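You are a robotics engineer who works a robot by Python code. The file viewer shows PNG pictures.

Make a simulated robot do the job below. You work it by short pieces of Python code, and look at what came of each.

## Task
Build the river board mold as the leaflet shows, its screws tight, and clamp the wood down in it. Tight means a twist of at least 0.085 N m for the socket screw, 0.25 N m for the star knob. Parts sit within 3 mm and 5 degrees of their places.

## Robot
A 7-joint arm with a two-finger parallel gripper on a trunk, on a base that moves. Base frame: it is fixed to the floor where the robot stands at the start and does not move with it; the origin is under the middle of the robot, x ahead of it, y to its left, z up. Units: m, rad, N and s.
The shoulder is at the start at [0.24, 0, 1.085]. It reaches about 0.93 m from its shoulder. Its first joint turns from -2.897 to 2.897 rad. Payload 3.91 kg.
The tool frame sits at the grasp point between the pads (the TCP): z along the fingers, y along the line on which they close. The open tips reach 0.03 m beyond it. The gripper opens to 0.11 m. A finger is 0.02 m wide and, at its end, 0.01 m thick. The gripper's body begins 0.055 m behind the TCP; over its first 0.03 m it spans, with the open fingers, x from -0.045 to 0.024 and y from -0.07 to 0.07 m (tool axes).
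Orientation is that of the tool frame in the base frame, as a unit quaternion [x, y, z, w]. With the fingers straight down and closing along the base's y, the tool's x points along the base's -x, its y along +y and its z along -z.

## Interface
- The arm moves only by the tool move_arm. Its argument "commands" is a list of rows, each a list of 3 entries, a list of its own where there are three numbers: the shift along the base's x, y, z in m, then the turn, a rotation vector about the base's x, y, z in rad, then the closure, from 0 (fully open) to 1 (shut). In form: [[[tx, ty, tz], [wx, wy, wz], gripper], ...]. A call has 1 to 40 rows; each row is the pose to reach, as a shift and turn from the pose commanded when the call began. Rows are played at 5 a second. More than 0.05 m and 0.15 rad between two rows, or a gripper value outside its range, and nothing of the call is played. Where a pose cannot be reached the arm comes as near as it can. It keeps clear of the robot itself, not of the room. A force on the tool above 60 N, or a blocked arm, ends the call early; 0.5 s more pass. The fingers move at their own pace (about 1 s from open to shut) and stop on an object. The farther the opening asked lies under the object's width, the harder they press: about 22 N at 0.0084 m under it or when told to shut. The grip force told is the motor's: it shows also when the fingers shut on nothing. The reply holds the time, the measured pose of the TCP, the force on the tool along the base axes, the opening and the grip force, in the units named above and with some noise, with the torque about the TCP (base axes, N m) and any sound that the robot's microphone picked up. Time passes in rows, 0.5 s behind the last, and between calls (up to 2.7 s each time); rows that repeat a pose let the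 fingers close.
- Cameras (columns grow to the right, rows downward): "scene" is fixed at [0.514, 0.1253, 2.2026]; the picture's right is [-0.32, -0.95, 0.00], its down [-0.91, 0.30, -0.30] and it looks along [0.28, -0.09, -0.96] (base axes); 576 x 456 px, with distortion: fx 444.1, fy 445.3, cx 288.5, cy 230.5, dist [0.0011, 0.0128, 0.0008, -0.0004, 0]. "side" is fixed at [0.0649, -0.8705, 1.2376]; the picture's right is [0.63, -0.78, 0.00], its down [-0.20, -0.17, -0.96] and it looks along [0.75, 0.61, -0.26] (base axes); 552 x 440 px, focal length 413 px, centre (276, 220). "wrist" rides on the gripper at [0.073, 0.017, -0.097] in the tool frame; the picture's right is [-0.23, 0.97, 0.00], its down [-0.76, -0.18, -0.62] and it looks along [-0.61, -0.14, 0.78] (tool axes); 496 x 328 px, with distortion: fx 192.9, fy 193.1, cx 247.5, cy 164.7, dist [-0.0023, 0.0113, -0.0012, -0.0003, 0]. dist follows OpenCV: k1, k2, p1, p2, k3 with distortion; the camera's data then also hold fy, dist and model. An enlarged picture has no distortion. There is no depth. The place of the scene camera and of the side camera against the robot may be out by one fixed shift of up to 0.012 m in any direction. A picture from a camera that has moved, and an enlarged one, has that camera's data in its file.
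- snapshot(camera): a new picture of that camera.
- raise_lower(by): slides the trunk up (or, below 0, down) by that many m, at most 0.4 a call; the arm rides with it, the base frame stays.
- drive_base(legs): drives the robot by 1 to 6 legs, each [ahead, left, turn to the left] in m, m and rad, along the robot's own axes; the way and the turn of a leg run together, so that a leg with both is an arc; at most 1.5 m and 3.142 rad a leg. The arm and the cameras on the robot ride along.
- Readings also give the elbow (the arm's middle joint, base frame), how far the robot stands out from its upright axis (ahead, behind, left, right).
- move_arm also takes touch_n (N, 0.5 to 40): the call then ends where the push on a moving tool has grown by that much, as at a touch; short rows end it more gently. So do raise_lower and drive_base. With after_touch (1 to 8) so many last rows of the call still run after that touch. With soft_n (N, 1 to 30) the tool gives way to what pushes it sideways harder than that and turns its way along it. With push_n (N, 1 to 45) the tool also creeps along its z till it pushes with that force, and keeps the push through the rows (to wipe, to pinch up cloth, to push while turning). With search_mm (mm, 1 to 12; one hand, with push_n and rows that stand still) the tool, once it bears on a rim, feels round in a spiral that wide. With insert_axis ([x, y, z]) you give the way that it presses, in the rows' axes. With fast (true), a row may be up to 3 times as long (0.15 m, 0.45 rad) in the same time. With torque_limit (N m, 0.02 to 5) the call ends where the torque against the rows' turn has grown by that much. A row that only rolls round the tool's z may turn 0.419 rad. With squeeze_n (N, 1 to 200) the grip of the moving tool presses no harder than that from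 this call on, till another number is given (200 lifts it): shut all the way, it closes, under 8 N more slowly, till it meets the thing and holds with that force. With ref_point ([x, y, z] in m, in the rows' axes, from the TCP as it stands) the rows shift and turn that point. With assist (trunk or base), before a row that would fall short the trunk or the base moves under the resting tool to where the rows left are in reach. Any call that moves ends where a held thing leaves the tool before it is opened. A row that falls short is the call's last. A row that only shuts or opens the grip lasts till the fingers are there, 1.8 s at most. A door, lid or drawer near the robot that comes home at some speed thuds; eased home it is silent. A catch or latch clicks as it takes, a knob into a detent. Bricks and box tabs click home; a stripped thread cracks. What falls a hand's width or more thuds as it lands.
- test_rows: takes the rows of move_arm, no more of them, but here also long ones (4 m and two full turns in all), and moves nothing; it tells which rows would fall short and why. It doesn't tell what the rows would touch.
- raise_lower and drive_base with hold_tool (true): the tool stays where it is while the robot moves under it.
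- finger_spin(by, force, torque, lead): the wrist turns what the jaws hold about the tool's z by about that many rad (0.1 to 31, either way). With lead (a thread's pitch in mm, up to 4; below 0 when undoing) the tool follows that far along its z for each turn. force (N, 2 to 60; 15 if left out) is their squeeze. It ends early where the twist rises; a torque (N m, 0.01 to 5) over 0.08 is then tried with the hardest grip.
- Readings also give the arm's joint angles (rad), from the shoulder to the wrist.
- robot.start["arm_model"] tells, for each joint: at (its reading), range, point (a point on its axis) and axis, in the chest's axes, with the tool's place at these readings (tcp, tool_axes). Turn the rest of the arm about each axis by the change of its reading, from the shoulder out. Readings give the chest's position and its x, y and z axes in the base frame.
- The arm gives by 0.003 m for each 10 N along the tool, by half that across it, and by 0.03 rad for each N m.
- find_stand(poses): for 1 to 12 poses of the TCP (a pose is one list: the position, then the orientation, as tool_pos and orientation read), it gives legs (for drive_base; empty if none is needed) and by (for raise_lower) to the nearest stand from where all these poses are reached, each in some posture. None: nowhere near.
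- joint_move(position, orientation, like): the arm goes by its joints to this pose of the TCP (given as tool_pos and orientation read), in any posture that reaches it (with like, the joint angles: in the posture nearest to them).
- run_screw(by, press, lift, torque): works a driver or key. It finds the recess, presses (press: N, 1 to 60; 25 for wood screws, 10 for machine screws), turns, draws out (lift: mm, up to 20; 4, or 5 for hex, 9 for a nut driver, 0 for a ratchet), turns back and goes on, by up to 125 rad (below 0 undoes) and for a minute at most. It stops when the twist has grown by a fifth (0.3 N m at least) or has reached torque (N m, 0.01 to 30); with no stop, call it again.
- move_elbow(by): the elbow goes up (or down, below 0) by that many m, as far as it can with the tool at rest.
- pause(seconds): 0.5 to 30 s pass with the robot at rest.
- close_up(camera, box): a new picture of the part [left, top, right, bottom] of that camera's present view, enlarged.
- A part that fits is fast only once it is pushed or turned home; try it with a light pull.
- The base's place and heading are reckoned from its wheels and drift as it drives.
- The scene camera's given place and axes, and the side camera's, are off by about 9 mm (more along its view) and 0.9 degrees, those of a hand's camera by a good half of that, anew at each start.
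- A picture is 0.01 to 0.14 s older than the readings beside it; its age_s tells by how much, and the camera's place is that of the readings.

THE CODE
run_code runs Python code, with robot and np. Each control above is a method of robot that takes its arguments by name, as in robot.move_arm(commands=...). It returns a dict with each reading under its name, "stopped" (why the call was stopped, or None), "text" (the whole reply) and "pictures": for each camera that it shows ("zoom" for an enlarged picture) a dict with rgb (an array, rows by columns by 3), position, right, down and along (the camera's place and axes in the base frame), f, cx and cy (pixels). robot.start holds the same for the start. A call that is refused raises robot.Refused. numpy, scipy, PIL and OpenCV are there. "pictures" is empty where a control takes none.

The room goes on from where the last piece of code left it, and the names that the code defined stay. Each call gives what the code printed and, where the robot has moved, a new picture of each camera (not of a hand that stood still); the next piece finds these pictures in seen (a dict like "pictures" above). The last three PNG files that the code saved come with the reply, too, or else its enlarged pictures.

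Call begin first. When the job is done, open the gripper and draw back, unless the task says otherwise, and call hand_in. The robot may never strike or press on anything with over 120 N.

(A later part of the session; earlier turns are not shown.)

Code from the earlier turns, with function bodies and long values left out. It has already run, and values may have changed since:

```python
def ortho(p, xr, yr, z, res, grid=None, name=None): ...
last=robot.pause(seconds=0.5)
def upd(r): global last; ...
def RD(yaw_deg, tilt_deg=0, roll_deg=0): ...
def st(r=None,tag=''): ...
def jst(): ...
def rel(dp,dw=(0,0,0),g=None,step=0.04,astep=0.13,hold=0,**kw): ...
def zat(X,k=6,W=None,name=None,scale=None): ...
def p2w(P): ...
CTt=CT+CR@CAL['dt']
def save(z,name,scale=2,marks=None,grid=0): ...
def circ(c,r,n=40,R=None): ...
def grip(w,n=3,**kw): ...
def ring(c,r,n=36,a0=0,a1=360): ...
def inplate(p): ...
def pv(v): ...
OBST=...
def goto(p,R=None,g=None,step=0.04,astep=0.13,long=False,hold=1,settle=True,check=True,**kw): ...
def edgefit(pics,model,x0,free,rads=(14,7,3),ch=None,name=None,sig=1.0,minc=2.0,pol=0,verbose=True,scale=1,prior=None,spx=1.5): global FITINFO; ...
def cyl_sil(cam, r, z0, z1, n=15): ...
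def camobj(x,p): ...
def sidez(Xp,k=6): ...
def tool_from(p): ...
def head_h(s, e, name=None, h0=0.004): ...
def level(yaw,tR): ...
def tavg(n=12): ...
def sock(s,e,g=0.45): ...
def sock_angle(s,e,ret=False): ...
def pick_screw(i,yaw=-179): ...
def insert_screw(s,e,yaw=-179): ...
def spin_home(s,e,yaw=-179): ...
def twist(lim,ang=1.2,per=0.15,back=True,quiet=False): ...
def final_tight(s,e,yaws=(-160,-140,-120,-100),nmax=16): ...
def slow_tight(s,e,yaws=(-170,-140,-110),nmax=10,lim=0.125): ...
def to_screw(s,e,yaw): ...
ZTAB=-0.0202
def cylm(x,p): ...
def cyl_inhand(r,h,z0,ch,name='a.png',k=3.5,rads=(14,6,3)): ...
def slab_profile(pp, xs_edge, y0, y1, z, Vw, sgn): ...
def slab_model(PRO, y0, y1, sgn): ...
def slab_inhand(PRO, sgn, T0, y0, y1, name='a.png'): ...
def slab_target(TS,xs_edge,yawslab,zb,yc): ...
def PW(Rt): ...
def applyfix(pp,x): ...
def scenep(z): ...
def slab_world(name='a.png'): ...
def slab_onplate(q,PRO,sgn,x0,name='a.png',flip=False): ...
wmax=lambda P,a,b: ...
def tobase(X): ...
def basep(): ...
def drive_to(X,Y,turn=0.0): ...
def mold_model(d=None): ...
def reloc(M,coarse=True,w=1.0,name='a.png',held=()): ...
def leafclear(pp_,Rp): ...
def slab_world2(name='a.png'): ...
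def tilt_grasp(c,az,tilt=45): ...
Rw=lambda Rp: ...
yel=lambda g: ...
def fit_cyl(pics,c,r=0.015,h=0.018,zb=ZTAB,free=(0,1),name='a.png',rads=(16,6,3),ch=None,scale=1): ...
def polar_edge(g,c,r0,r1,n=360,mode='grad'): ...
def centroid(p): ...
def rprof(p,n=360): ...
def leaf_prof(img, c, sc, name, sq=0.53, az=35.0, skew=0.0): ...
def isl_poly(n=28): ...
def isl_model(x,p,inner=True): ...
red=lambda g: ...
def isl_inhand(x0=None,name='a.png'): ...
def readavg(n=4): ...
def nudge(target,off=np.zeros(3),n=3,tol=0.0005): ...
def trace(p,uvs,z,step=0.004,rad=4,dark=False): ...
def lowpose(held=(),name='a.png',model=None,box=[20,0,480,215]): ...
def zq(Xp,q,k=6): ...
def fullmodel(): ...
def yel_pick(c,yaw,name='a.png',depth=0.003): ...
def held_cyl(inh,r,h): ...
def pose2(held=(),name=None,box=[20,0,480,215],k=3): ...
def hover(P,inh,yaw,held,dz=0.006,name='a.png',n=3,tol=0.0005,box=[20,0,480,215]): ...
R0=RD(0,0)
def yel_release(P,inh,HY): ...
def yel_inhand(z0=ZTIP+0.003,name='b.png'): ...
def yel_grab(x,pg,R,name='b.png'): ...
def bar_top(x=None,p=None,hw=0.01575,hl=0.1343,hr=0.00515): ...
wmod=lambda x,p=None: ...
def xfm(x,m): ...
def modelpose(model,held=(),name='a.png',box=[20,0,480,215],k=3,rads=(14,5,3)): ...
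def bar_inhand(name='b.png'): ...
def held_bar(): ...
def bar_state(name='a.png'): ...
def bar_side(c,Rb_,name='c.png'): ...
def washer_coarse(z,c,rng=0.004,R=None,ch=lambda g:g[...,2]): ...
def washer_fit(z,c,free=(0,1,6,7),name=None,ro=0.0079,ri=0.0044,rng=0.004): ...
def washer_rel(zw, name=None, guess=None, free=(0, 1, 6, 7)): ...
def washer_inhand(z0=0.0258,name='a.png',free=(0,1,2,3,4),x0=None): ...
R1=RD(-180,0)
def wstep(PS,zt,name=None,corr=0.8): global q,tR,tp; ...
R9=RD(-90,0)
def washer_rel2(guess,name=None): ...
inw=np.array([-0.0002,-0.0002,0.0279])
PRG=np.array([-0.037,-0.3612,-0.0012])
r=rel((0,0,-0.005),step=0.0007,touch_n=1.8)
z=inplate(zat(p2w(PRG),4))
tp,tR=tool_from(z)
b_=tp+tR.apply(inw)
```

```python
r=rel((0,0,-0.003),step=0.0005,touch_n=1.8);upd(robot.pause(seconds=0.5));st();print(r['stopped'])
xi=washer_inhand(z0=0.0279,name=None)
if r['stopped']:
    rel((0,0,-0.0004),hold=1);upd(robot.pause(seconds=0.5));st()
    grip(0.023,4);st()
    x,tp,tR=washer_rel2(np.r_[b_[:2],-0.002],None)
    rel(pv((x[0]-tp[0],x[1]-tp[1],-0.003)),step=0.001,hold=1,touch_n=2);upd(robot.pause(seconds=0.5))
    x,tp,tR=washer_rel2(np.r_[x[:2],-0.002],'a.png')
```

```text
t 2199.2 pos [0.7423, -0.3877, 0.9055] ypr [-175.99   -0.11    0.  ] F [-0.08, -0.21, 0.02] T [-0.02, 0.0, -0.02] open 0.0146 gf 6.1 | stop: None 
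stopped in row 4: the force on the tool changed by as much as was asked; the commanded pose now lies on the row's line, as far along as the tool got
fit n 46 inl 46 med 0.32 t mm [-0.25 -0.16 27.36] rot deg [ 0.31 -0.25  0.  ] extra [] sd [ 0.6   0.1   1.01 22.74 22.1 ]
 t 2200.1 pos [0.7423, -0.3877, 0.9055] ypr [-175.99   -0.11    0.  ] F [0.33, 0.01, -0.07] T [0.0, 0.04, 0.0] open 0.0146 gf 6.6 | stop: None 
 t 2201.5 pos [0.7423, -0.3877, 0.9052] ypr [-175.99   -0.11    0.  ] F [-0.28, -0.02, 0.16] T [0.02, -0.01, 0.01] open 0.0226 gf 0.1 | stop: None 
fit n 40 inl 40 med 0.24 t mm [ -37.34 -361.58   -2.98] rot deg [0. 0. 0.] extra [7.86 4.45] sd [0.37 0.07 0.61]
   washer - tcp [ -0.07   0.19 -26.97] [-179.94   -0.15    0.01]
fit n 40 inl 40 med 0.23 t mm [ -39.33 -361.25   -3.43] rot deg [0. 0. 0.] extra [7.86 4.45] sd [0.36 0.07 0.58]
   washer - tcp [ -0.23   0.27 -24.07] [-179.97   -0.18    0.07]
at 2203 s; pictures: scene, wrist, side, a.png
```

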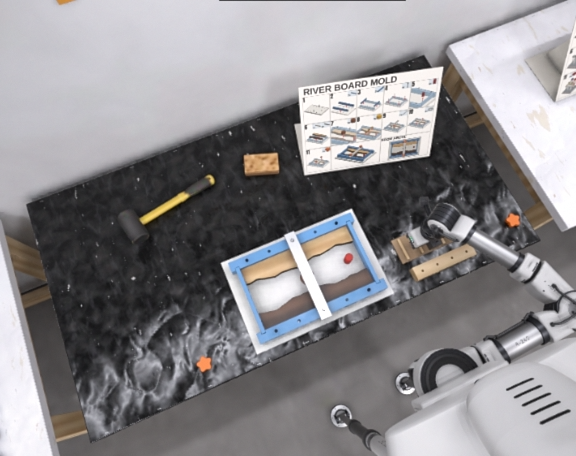

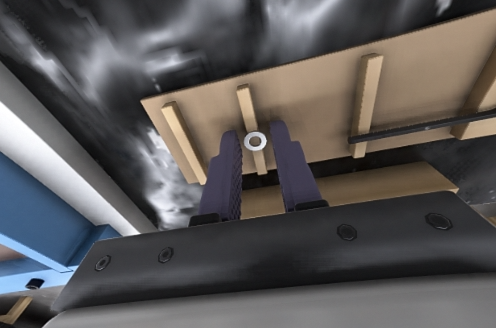

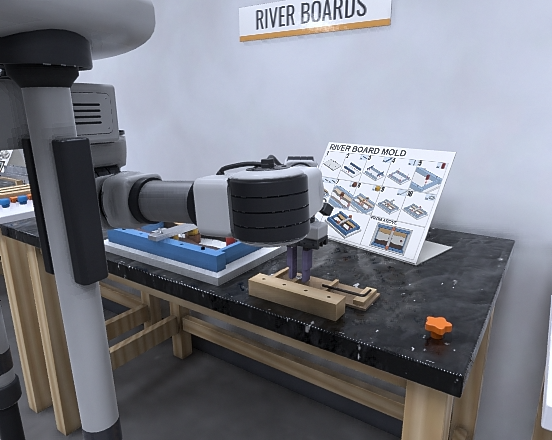

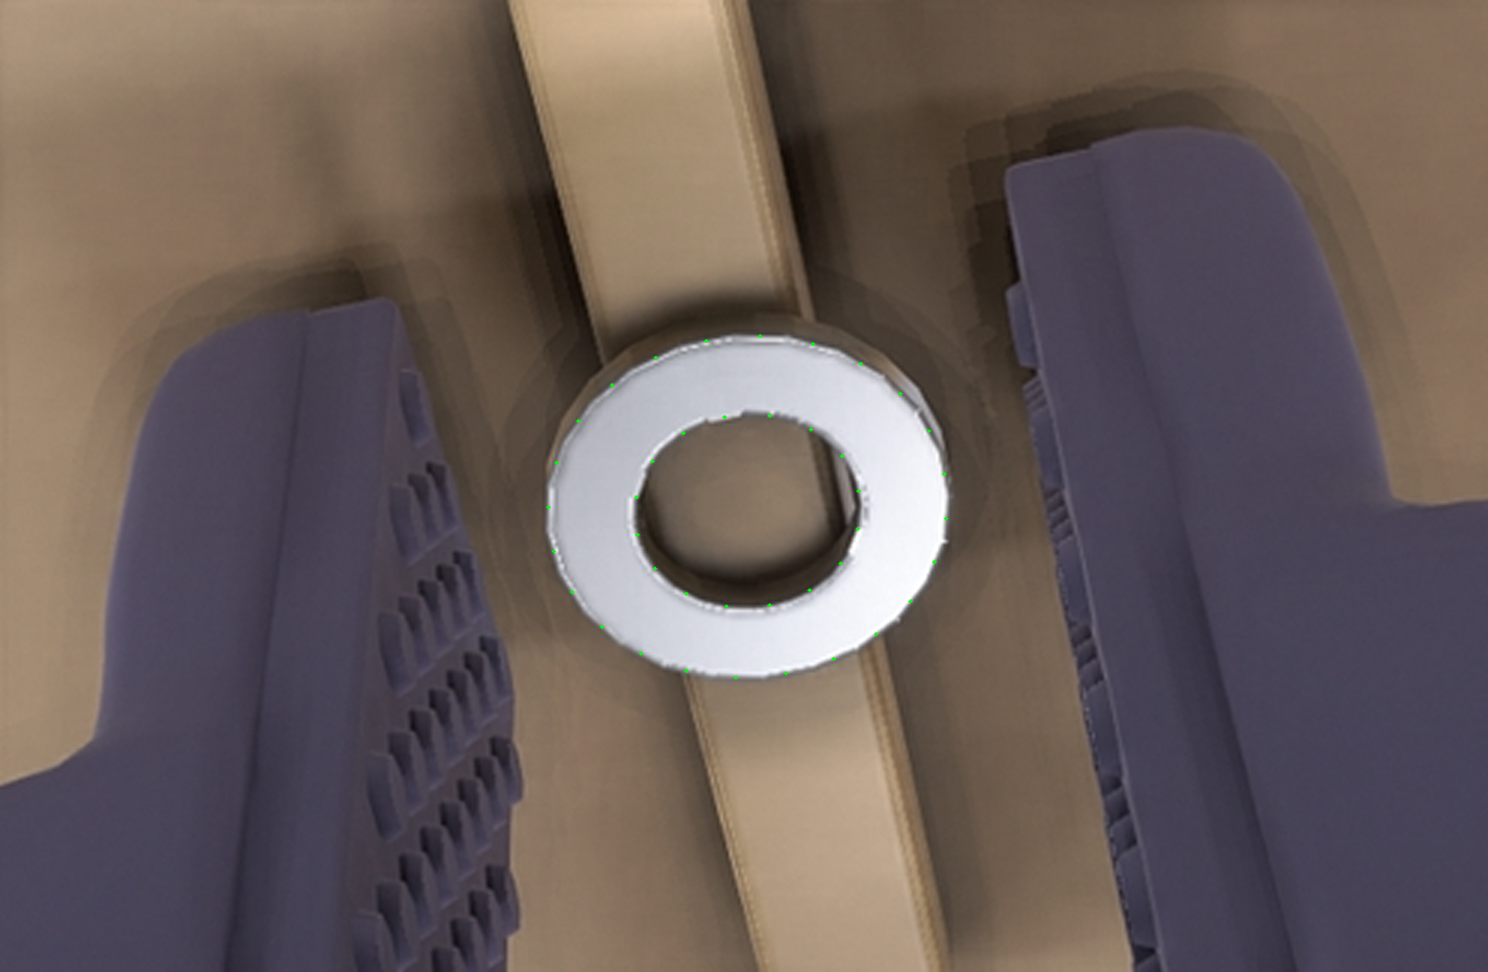

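```python
grip(0.0,7,squeeze_n=7);st()
rel((0,0,0.02),step=0.005,hold=1)
xi=washer_inhand(z0=0.0243,name=None);assert 0.014<last['opening']<0.017 and FITINFO['inl']>35
inw=np.array([-0.0002,xi[1],0.0242]);HW=held_cyl(inw+(0,0,0.002),0.008,0.002)
PS=np.array([0.11,0,0.068])
goto(p2w((-0.037,-0.355,0.16)),Rw(R1),step=0.025)
goto(p2w((0.04,-0.18,0.16)),Rw(R9),step=0.03)
goto(p2w((0.11,0.0,0.15)),Rw(R0),step=0.03);jst()
goto(p2w(PS+(0,0,0.009)-R0.apply(inw)),Rw(R0),step=0.012,touch_n=3);st()
xi=washer_inhand(z0=0.0242,name=None)
tp,tR,q=hover(PS,inw,0,HW,dz=0.0055,name='a.png',tol=0.0004,n=4)
z=zq(PS,q,6);save(z,'b.png',scale=2.5,marks=[circ(PS,0.003),circ(PS-(0,0,0.001),0.004),circ(tp+tR.apply(inw),0.00443)])
```

```text
t 2205.6 pos [0.7415, -0.3871, 0.9025] ypr [-175.99   -0.11    0.  ] F [-0.1, 0.0, -0.08] T [0.04, 0.03, 0.03] open 0.0147 gf 6.2 | stop: None 
fit n 47 inl 45 med 0.55 t mm [-0.09 -0.09 23.7 ] rot deg [0.98 0.51 0.  ] extra [] sd [ 0.64  0.11  1.04 22.12 22.74]
q [0.574, 1.756, -1.372, 1.693, -1.365, 1.745, -1.97] elbow [0.7178, -0.336, 1.1662] base [0.149, -0.2264, 0.085] trunk [-0.609, 0.073]
 t 2218.8 pos [0.8648, -0.0154, 0.9825] ypr [ 4.01  0.22 -0.24] F [0.08, 0.28, -0.06] T [-0.01, 0.02, -0.01] open 0.0147 gf 6.3 | stop: None 
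fit n 43 inl 33 med 0.46 t mm [-0.48 -0.17 24.33] rot deg [0.36 0.83 0.  ] extra [] sd [ 0.67  0.11  1.09 29.81 28.33]
  at [110.18   2.24  76.72] [ 0.18  0.26 -0.21] 153 / 158 [0.12 0.16 0.16]
  at [110.38   0.1   73.65] [ 0.17  0.14 -0.25] 149 / 153 [0.11 0.15 0.15]
at 2220 s; pictures: scene, wrist, side, a.png, b.png
```

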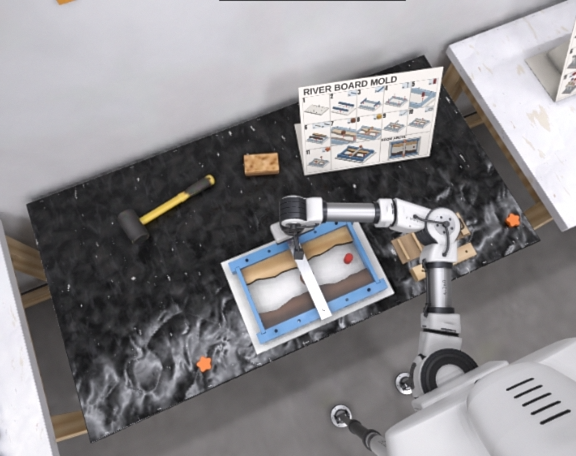

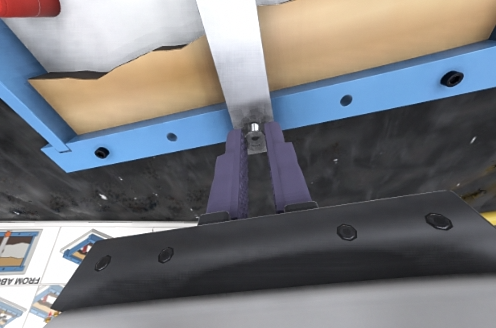

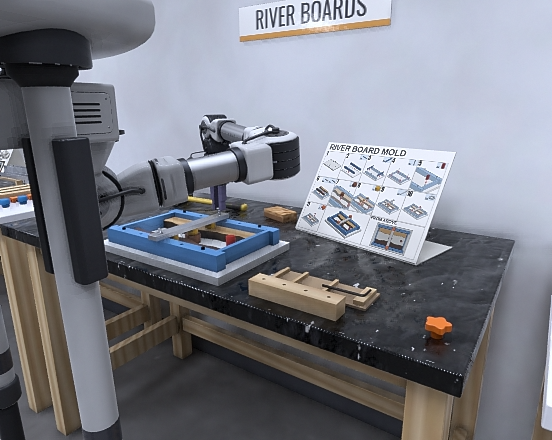

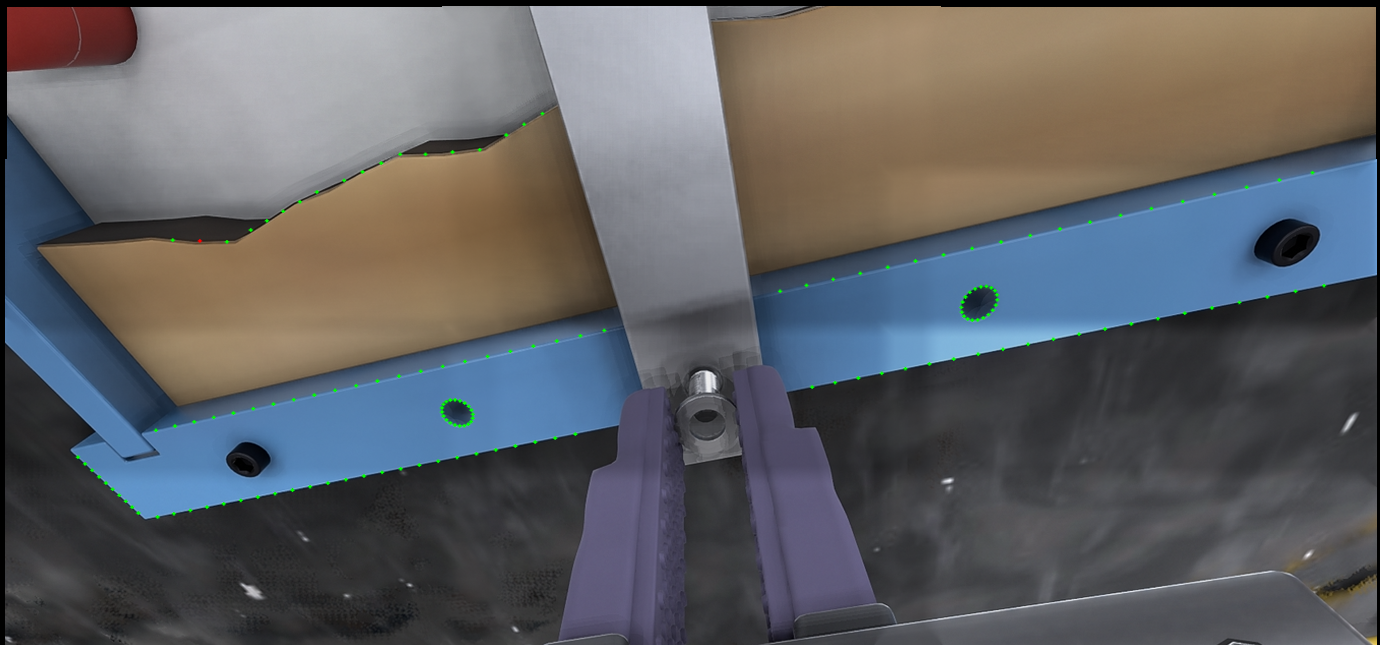

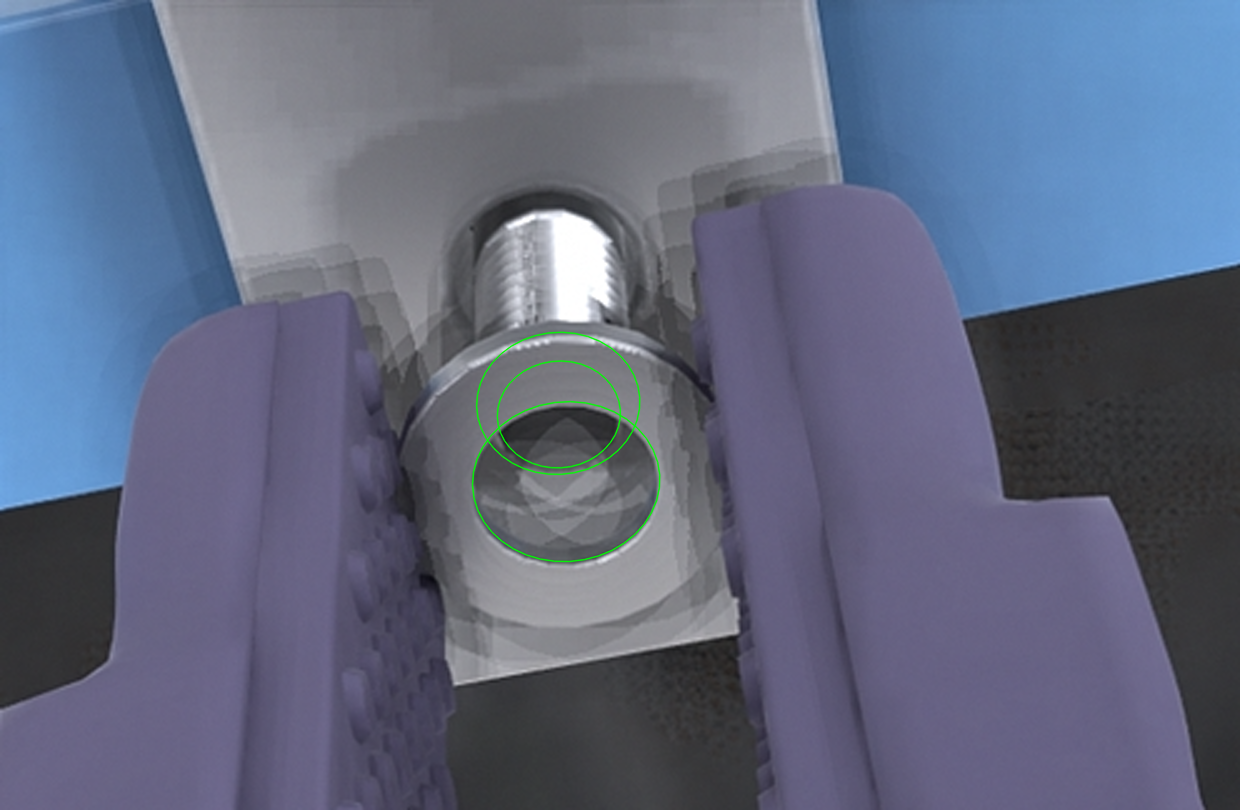

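```python
r,b_=wstep(PS,0.0708,'a.png')
for i in range(3):
    if np.linalg.norm(b_[:2]-PS[:2])<0.00055: break
    r,b_=wstep(PS,0.0708,'a.png',0.7)
if np.linalg.norm(b_[:2]-PS[:2])<0.0007:
    r,b_=wstep(PS,0.0655,'b.png',0.5)
```

```text
at [110.22  -0.25  71.09] F [0.24, 0.31, -0.17] None
at [109.81   0.15  66.76] F [-0.08, -0.12, -0.28] TOUCH
at 2224 s; pictures: scene, wrist, side, a.png, b.png
```

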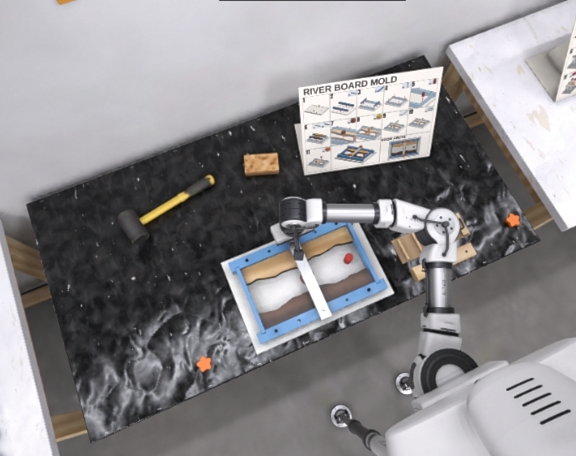

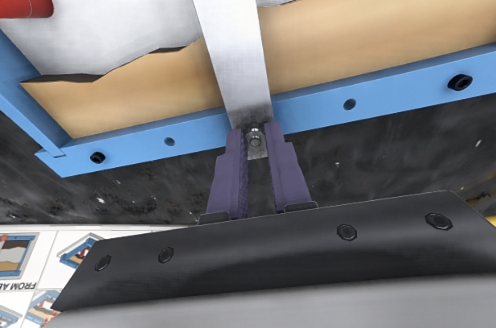

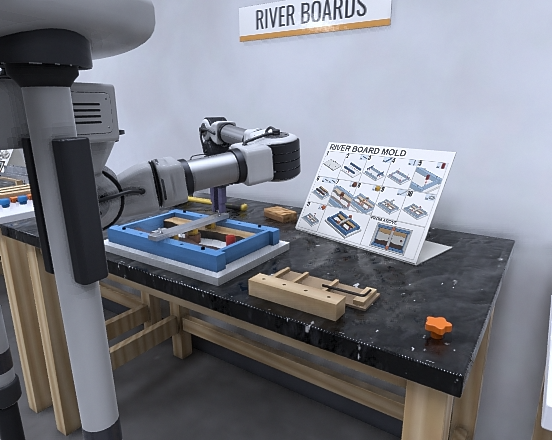

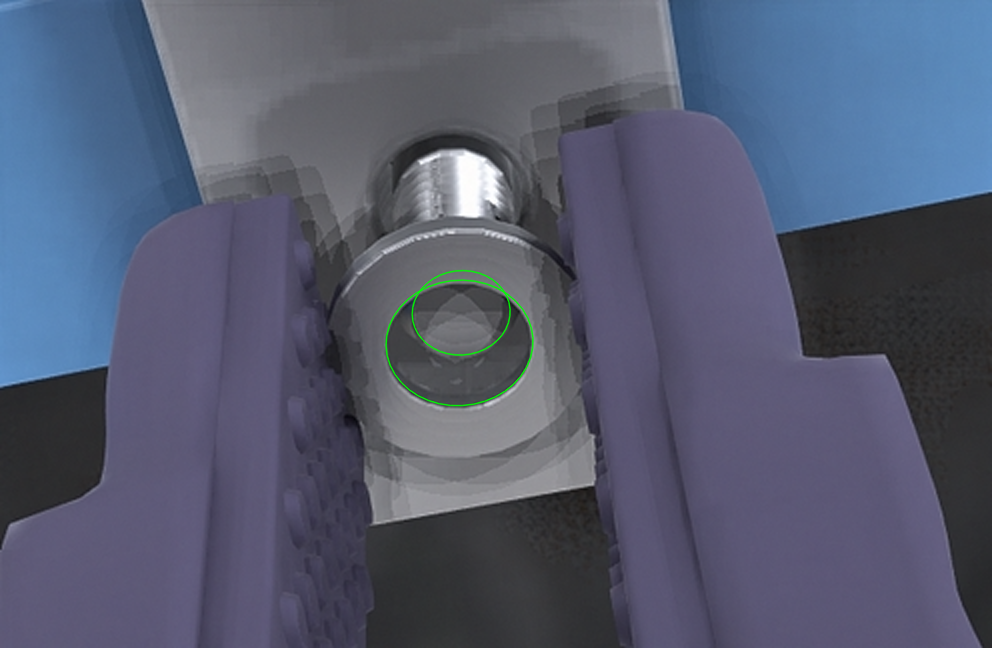

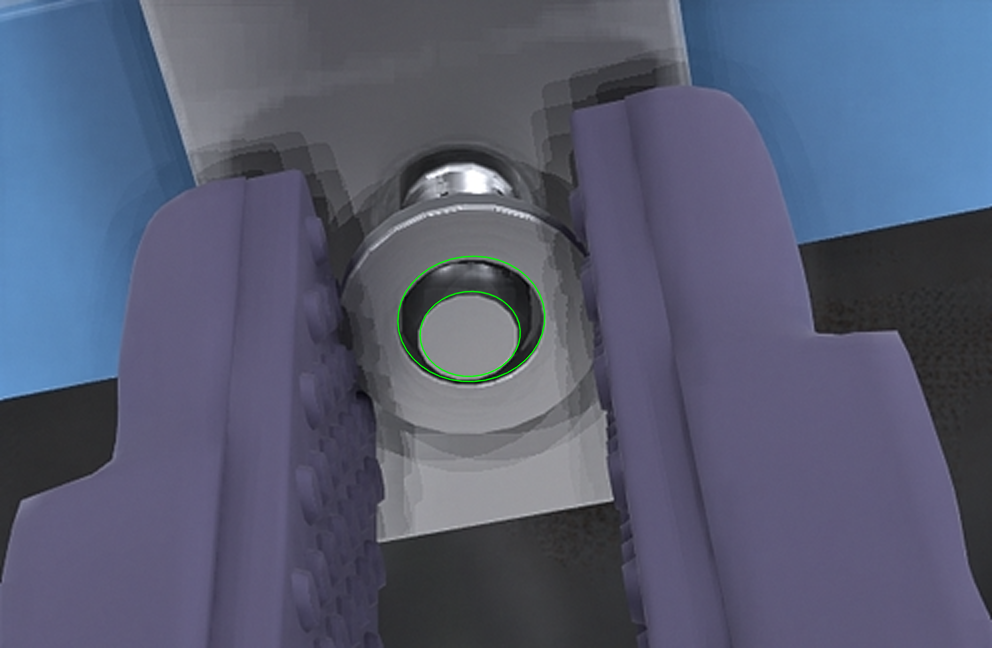

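```python
r,b_=wstep(PS,0.0607,'b.png',0.3)
if r['stopped']: r,b_=wstep(PS,0.0607,'b.png',0.6)
if b_[2]<0.0635:
    grip(0.026,4);st()
    rel((0,0,0.035),step=0.01,hold=1);upd(robot.pause(seconds=0.5))
    tp,tR,q=pose2();z=zq(PS-(0,0,0.01),q,6)
    save(z,'a.png',scale=2.5,marks=[circ(PS,0.003),circ((PS[0],PS[1],0.0556),0.0079)])
    save(sidez(PS,6),'c.png',scale=2.5)
```

```text
at [109.86   0.27  60.56] F [0.05, 0.14, 0.22] None
 t 2227.6 pos [0.864, -0.0174, 0.965] ypr [ 4.01  0.22 -0.24] F [0.08, 0.07, -0.14] T [0.02, 0.0, 0.01] open 0.0255 gf 0.2 | stop: None
at 2229 s; pictures: scene, wrist, side, b.png, a.png, c.png
```

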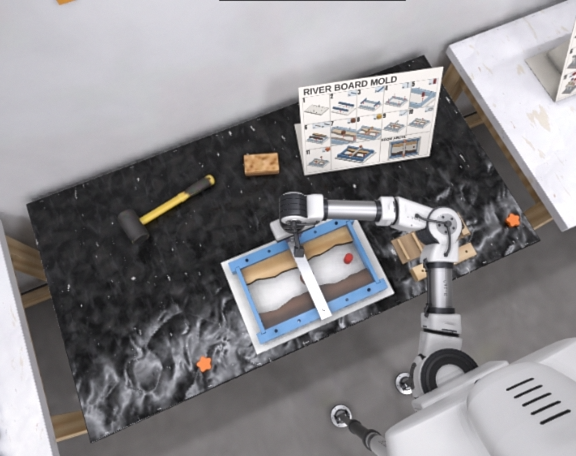

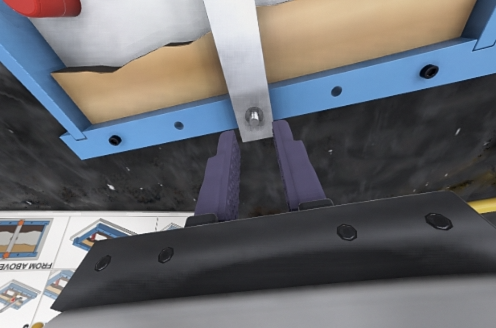

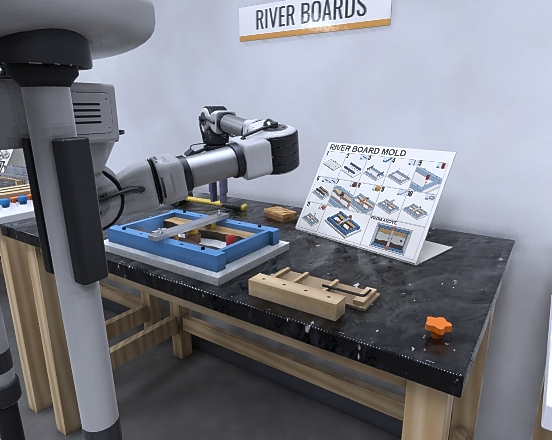

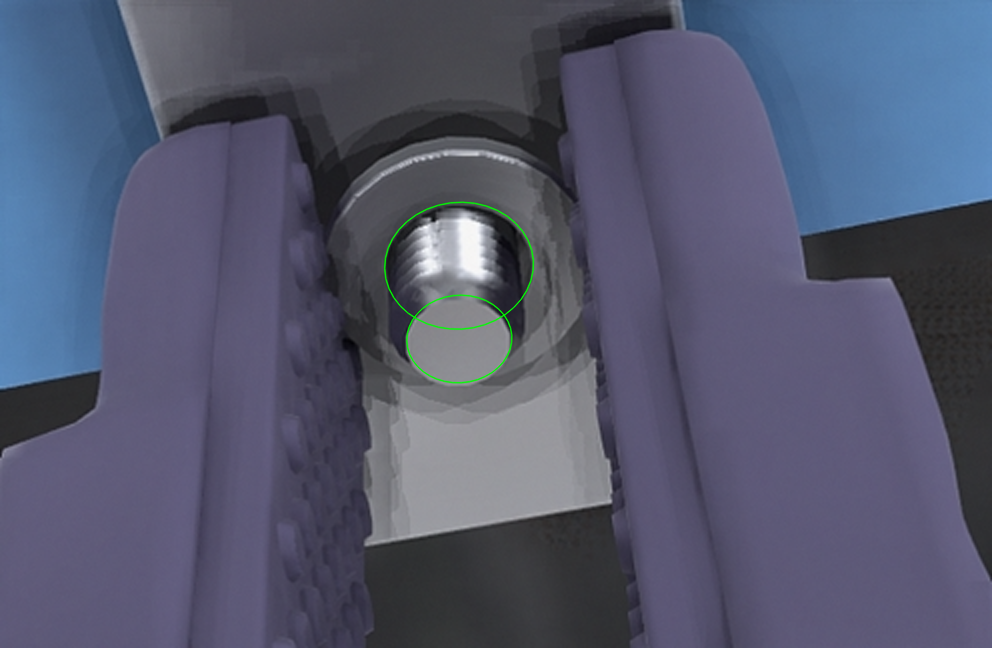

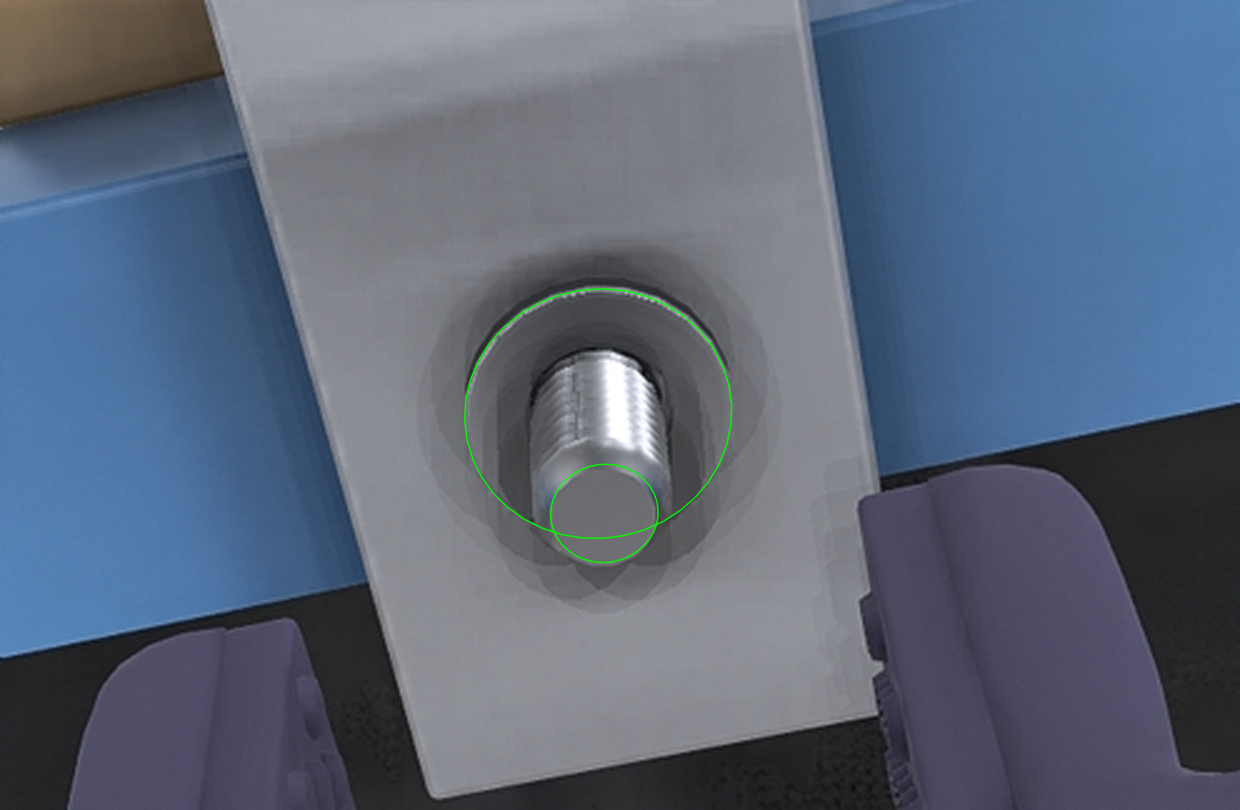

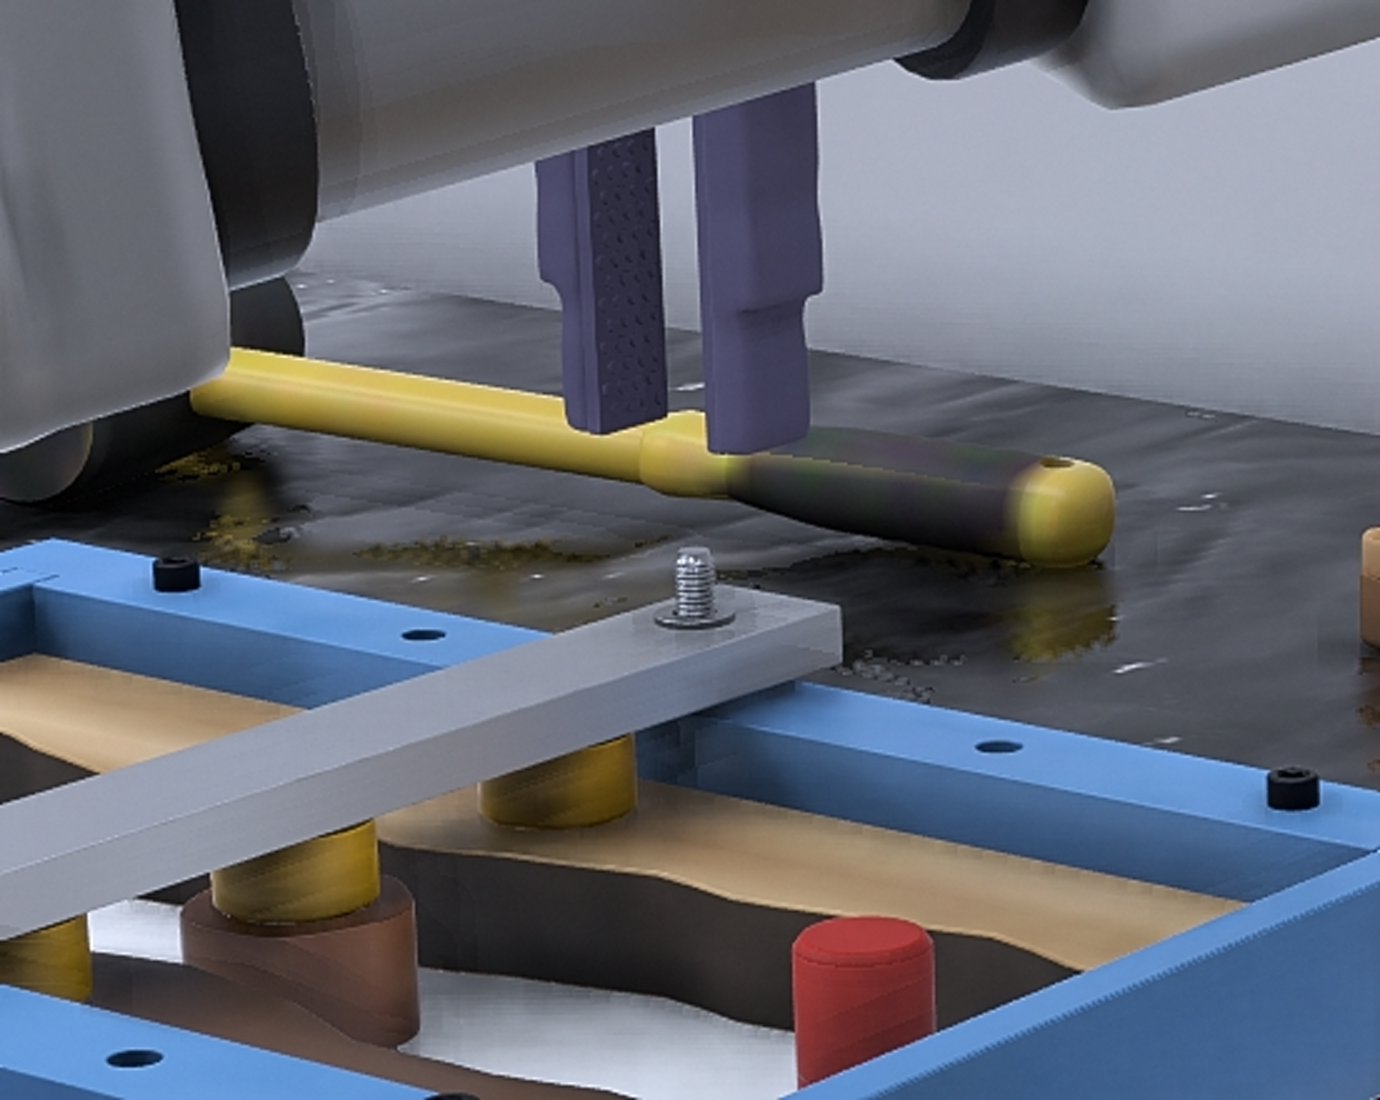

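```python
OBST.append(((0.101,-0.009,0.053),(0.119,0.009,0.056)))
sk=sidez((-0.089,-0.664,-0.005),6);save(sk,'c.png',scale=2.5)
goto(p2w((0.09,-0.02,0.17)),Rw(R0),g=1-0.062/0.11)
goto(p2w((-0.0,-0.40,0.17)),Rw(R9))
ck=np.array([-0.090,-0.665])
Rv=RD(-110,-22);tp=np.array([ck[0],ck[1],0.205])-Rv.apply(CTt);print(tp)
goto(p2w(tp),Rw(Rv));jst();st()
K1=inplate(zat(p2w((ck[0],ck[1],0.008)),4));save(K1,'a.png')
```

```text
[-0.1106 -0.6917  0.0914]
q [1.742, 1.609, -1.421, 1.063, -1.234, 1.829, -1.806] elbow [0.3927, -0.5651, 1.1098] base [0.149, -0.2264, 0.085] trunk [-0.61, 0.073]
 t 2237.4 pos [0.69, -0.7188, 0.9729] ypr [-105.95  -22.13   -0.22] F [-0.17, -0.14, -0.28] T [-0.01, -0.01, 0.03] open 0.0618 gf 0.1 | stop: None
at 2237 s; pictures: scene, wrist, side, c.png, a.png
```

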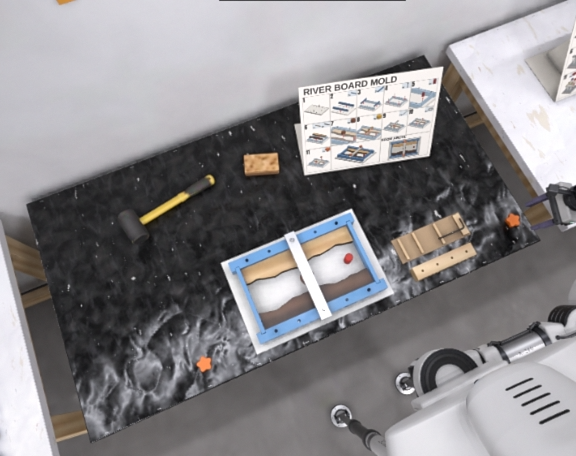

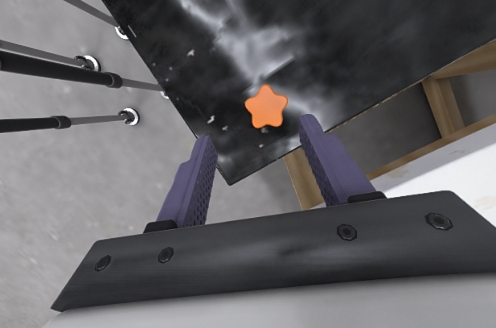

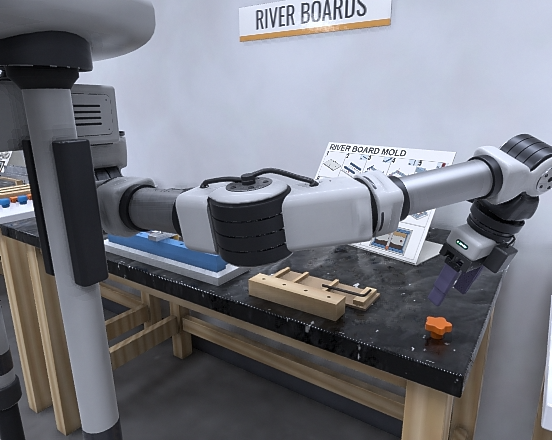

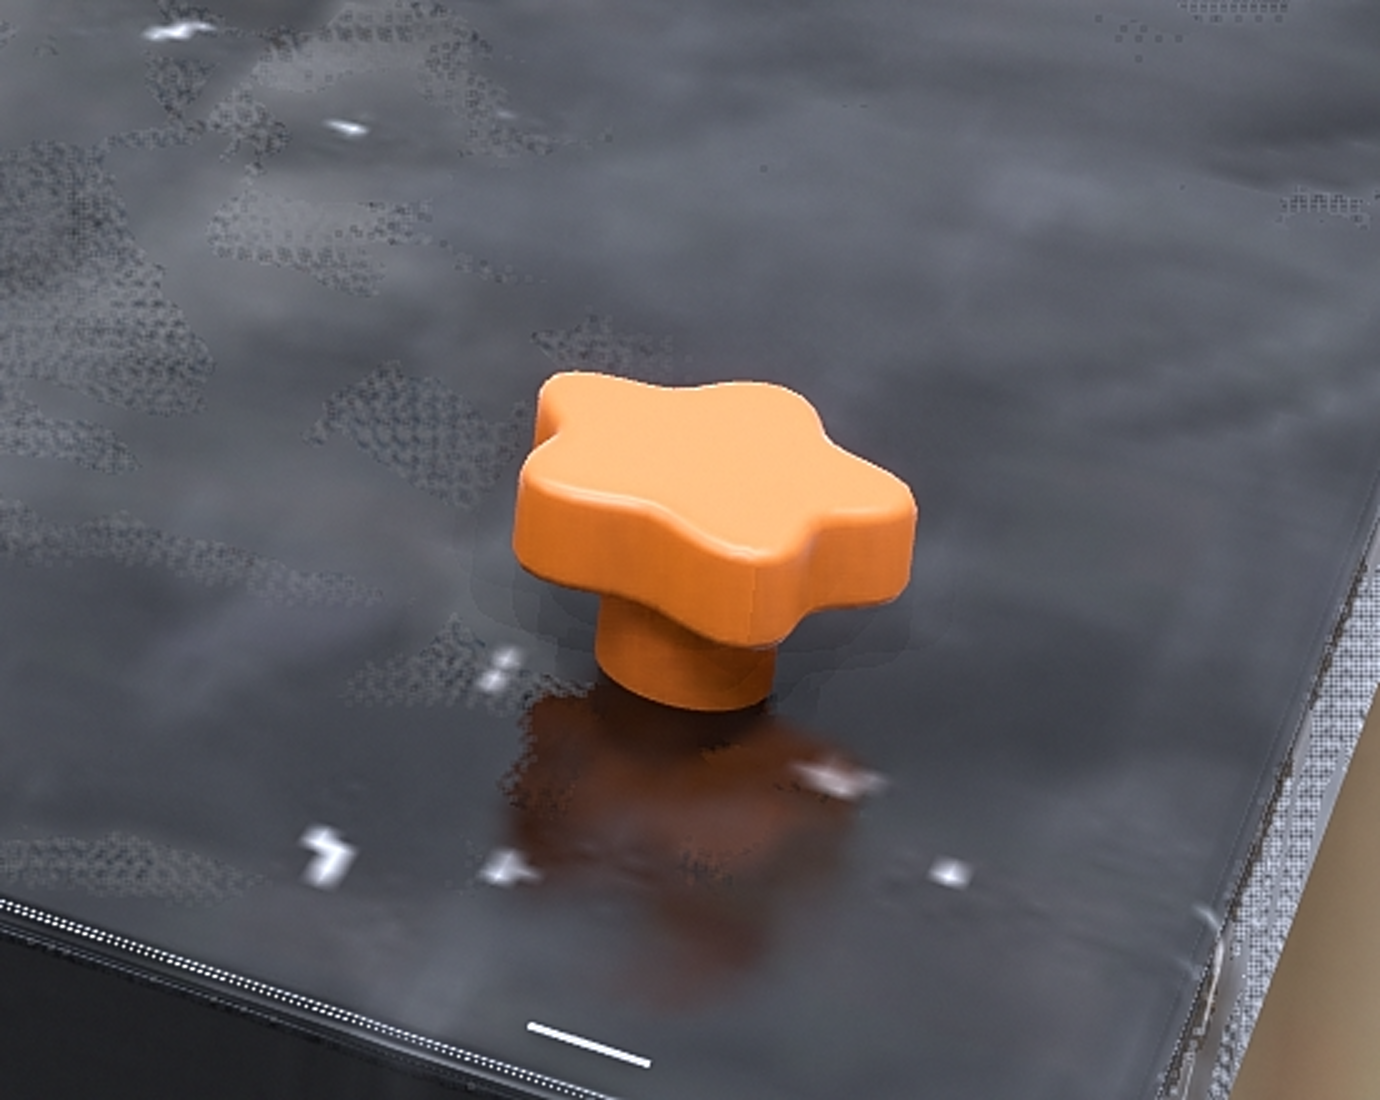

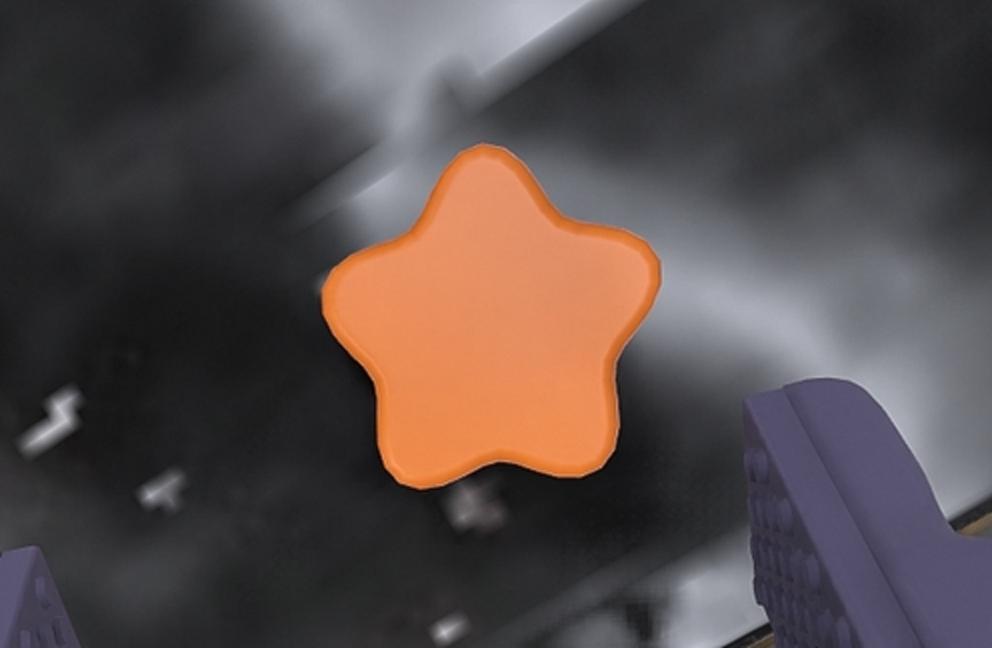

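```python
org=lambda g:g[...,0]-g[...,2]
def star_polar(z,c,zt):
    io=ortho(z,(c[0]-0.03,c[0]+0.03),(c[1]-0.03,c[1]+0.03),zt,0.0001);g=org(io.astype(float))
    th,rr,P=polar_edge(g,(300,300),110,280);pts=np.c_[np.cos(th)*rr,np.sin(th)*rr]*1e-4
    cc=np.array(c[:2])+centroid(pts);R_=rprof(pts);F=np.fft.rfft(R_)/180
    return cc,R_,F
cc,R_,F=star_polar(K1,ck,0.0045);print(cc,R_.mean(),R_.min(),R_.max(),[(k,round(abs(F[k])*1e3,2),round(np.degrees(-np.angle(F[k]))/k,1)) for k in (2,3,4,5,6,10,15)])
def knob_model(x,p,n=90,hub=True):
    # x: pose of hub bottom centre; extras: R0, A, z of head bottom, z of head top, hub radius
    R0_,A,h1,h2,rh=x[6:11];cam=camobj(x,p)
    t=np.arange(n)*2*np.pi/n;r=R0_+A*np.cos(5*t);dr=-5*A*np.sin(5*t)
    P=np.c_[r*np.cos(t),r*np.sin(t)];T=np.c_[dr*np.cos(t)-r*np.sin(t),dr*np.sin(t)+r*np.cos(t)];T/=np.linalg.norm(T,axis=1)[:,None];N=np.c_[T[:,1],-T[:,0]]
    v=cam-np.c_[P,np.full(n,h2)];v/=np.linalg.norm(v,axis=1)[:,None];f=(v[:,:2]*N).sum(1)
    # rounded edge of radius e: silhouette point
    e=0.0012;a=np.arctan2(abs(f),abs(v[:,2]));ins=e*(1-np.cos(a));dz=e*(1-np.sin(a))
    out=np.c_[P-N*ins[:,None],np.where(f>0,h1+dz,h2-dz),T,np.zeros(n)]
    return out
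def knob_full(x,p):
    m=knob_model(x,p);cam=camobj(x,p);a=np.degrees(np.arctan2(cam[1],cam[0]))
    if np.hypot(*cam[:2])/cam[2]>1.2:
        s,a,b=cyl_sil(cam,x[10],0.001,0.005,4)
        m=np.r_[m,s,ring((0,0,0.0002),x[10],14,a-75,a+75)]
    return m
yk=-np.angle(F[5])/5
Rg=RD(-90,0)
x0=[cc[0],cc[1],ZTAB,0,0,yk,R_.mean(),abs(F[5]),0.014,0.026,0.009]
xs=edgefit(sk,knob_full,x0,[0,1,5,8,9,10],ch=org,rads=(16,8,4,3),name='a.png',scale=2.5)
xk=edgefit(K1,knob_full,np.r_[x0[:8],xs[8:]],[0,1,5,6,7],ch=org,rads=(8,4,3),name='b.png',scale=2)
```

```text
[-0.0908 -0.6657] 0.01894026493748737 0.015959641819148825 0.02196144448826752 [(2, np.float64(0.03), np.float64(-10.5)), (3, np.float64(0.02), np.float64(51.0)), (4, np.float64(0.02), np.float64(21.6)), (5, np.float64(2.9), np.float64(-9.2)), (6, np.float64(0.01), np.float64(-6.2)), (10, np.float64(0.03), np.float64(-10.4)), (15, np.float64(0.01), np.float64(1.1))]
fit n 106 inl 105 med 0.25 t mm [ -88.51 -663.96  -20.2 ] rot deg [ 0.    0.   -8.86] extra [18.94  2.9  15.12 26.74  9.41] sd [0.33 0.1  9.18 0.21 0.19 0.14]
fit n 90 inl 90 med 0.22 t mm [ -90.75 -665.7   -20.2 ] rot deg [ 0.    0.   -9.22] extra [18.85  2.9  15.12 26.74  9.41] sd [0.06 0.06 4.69 0.05 0.06]
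at 2237 s; pictures: a.png, b.png
```

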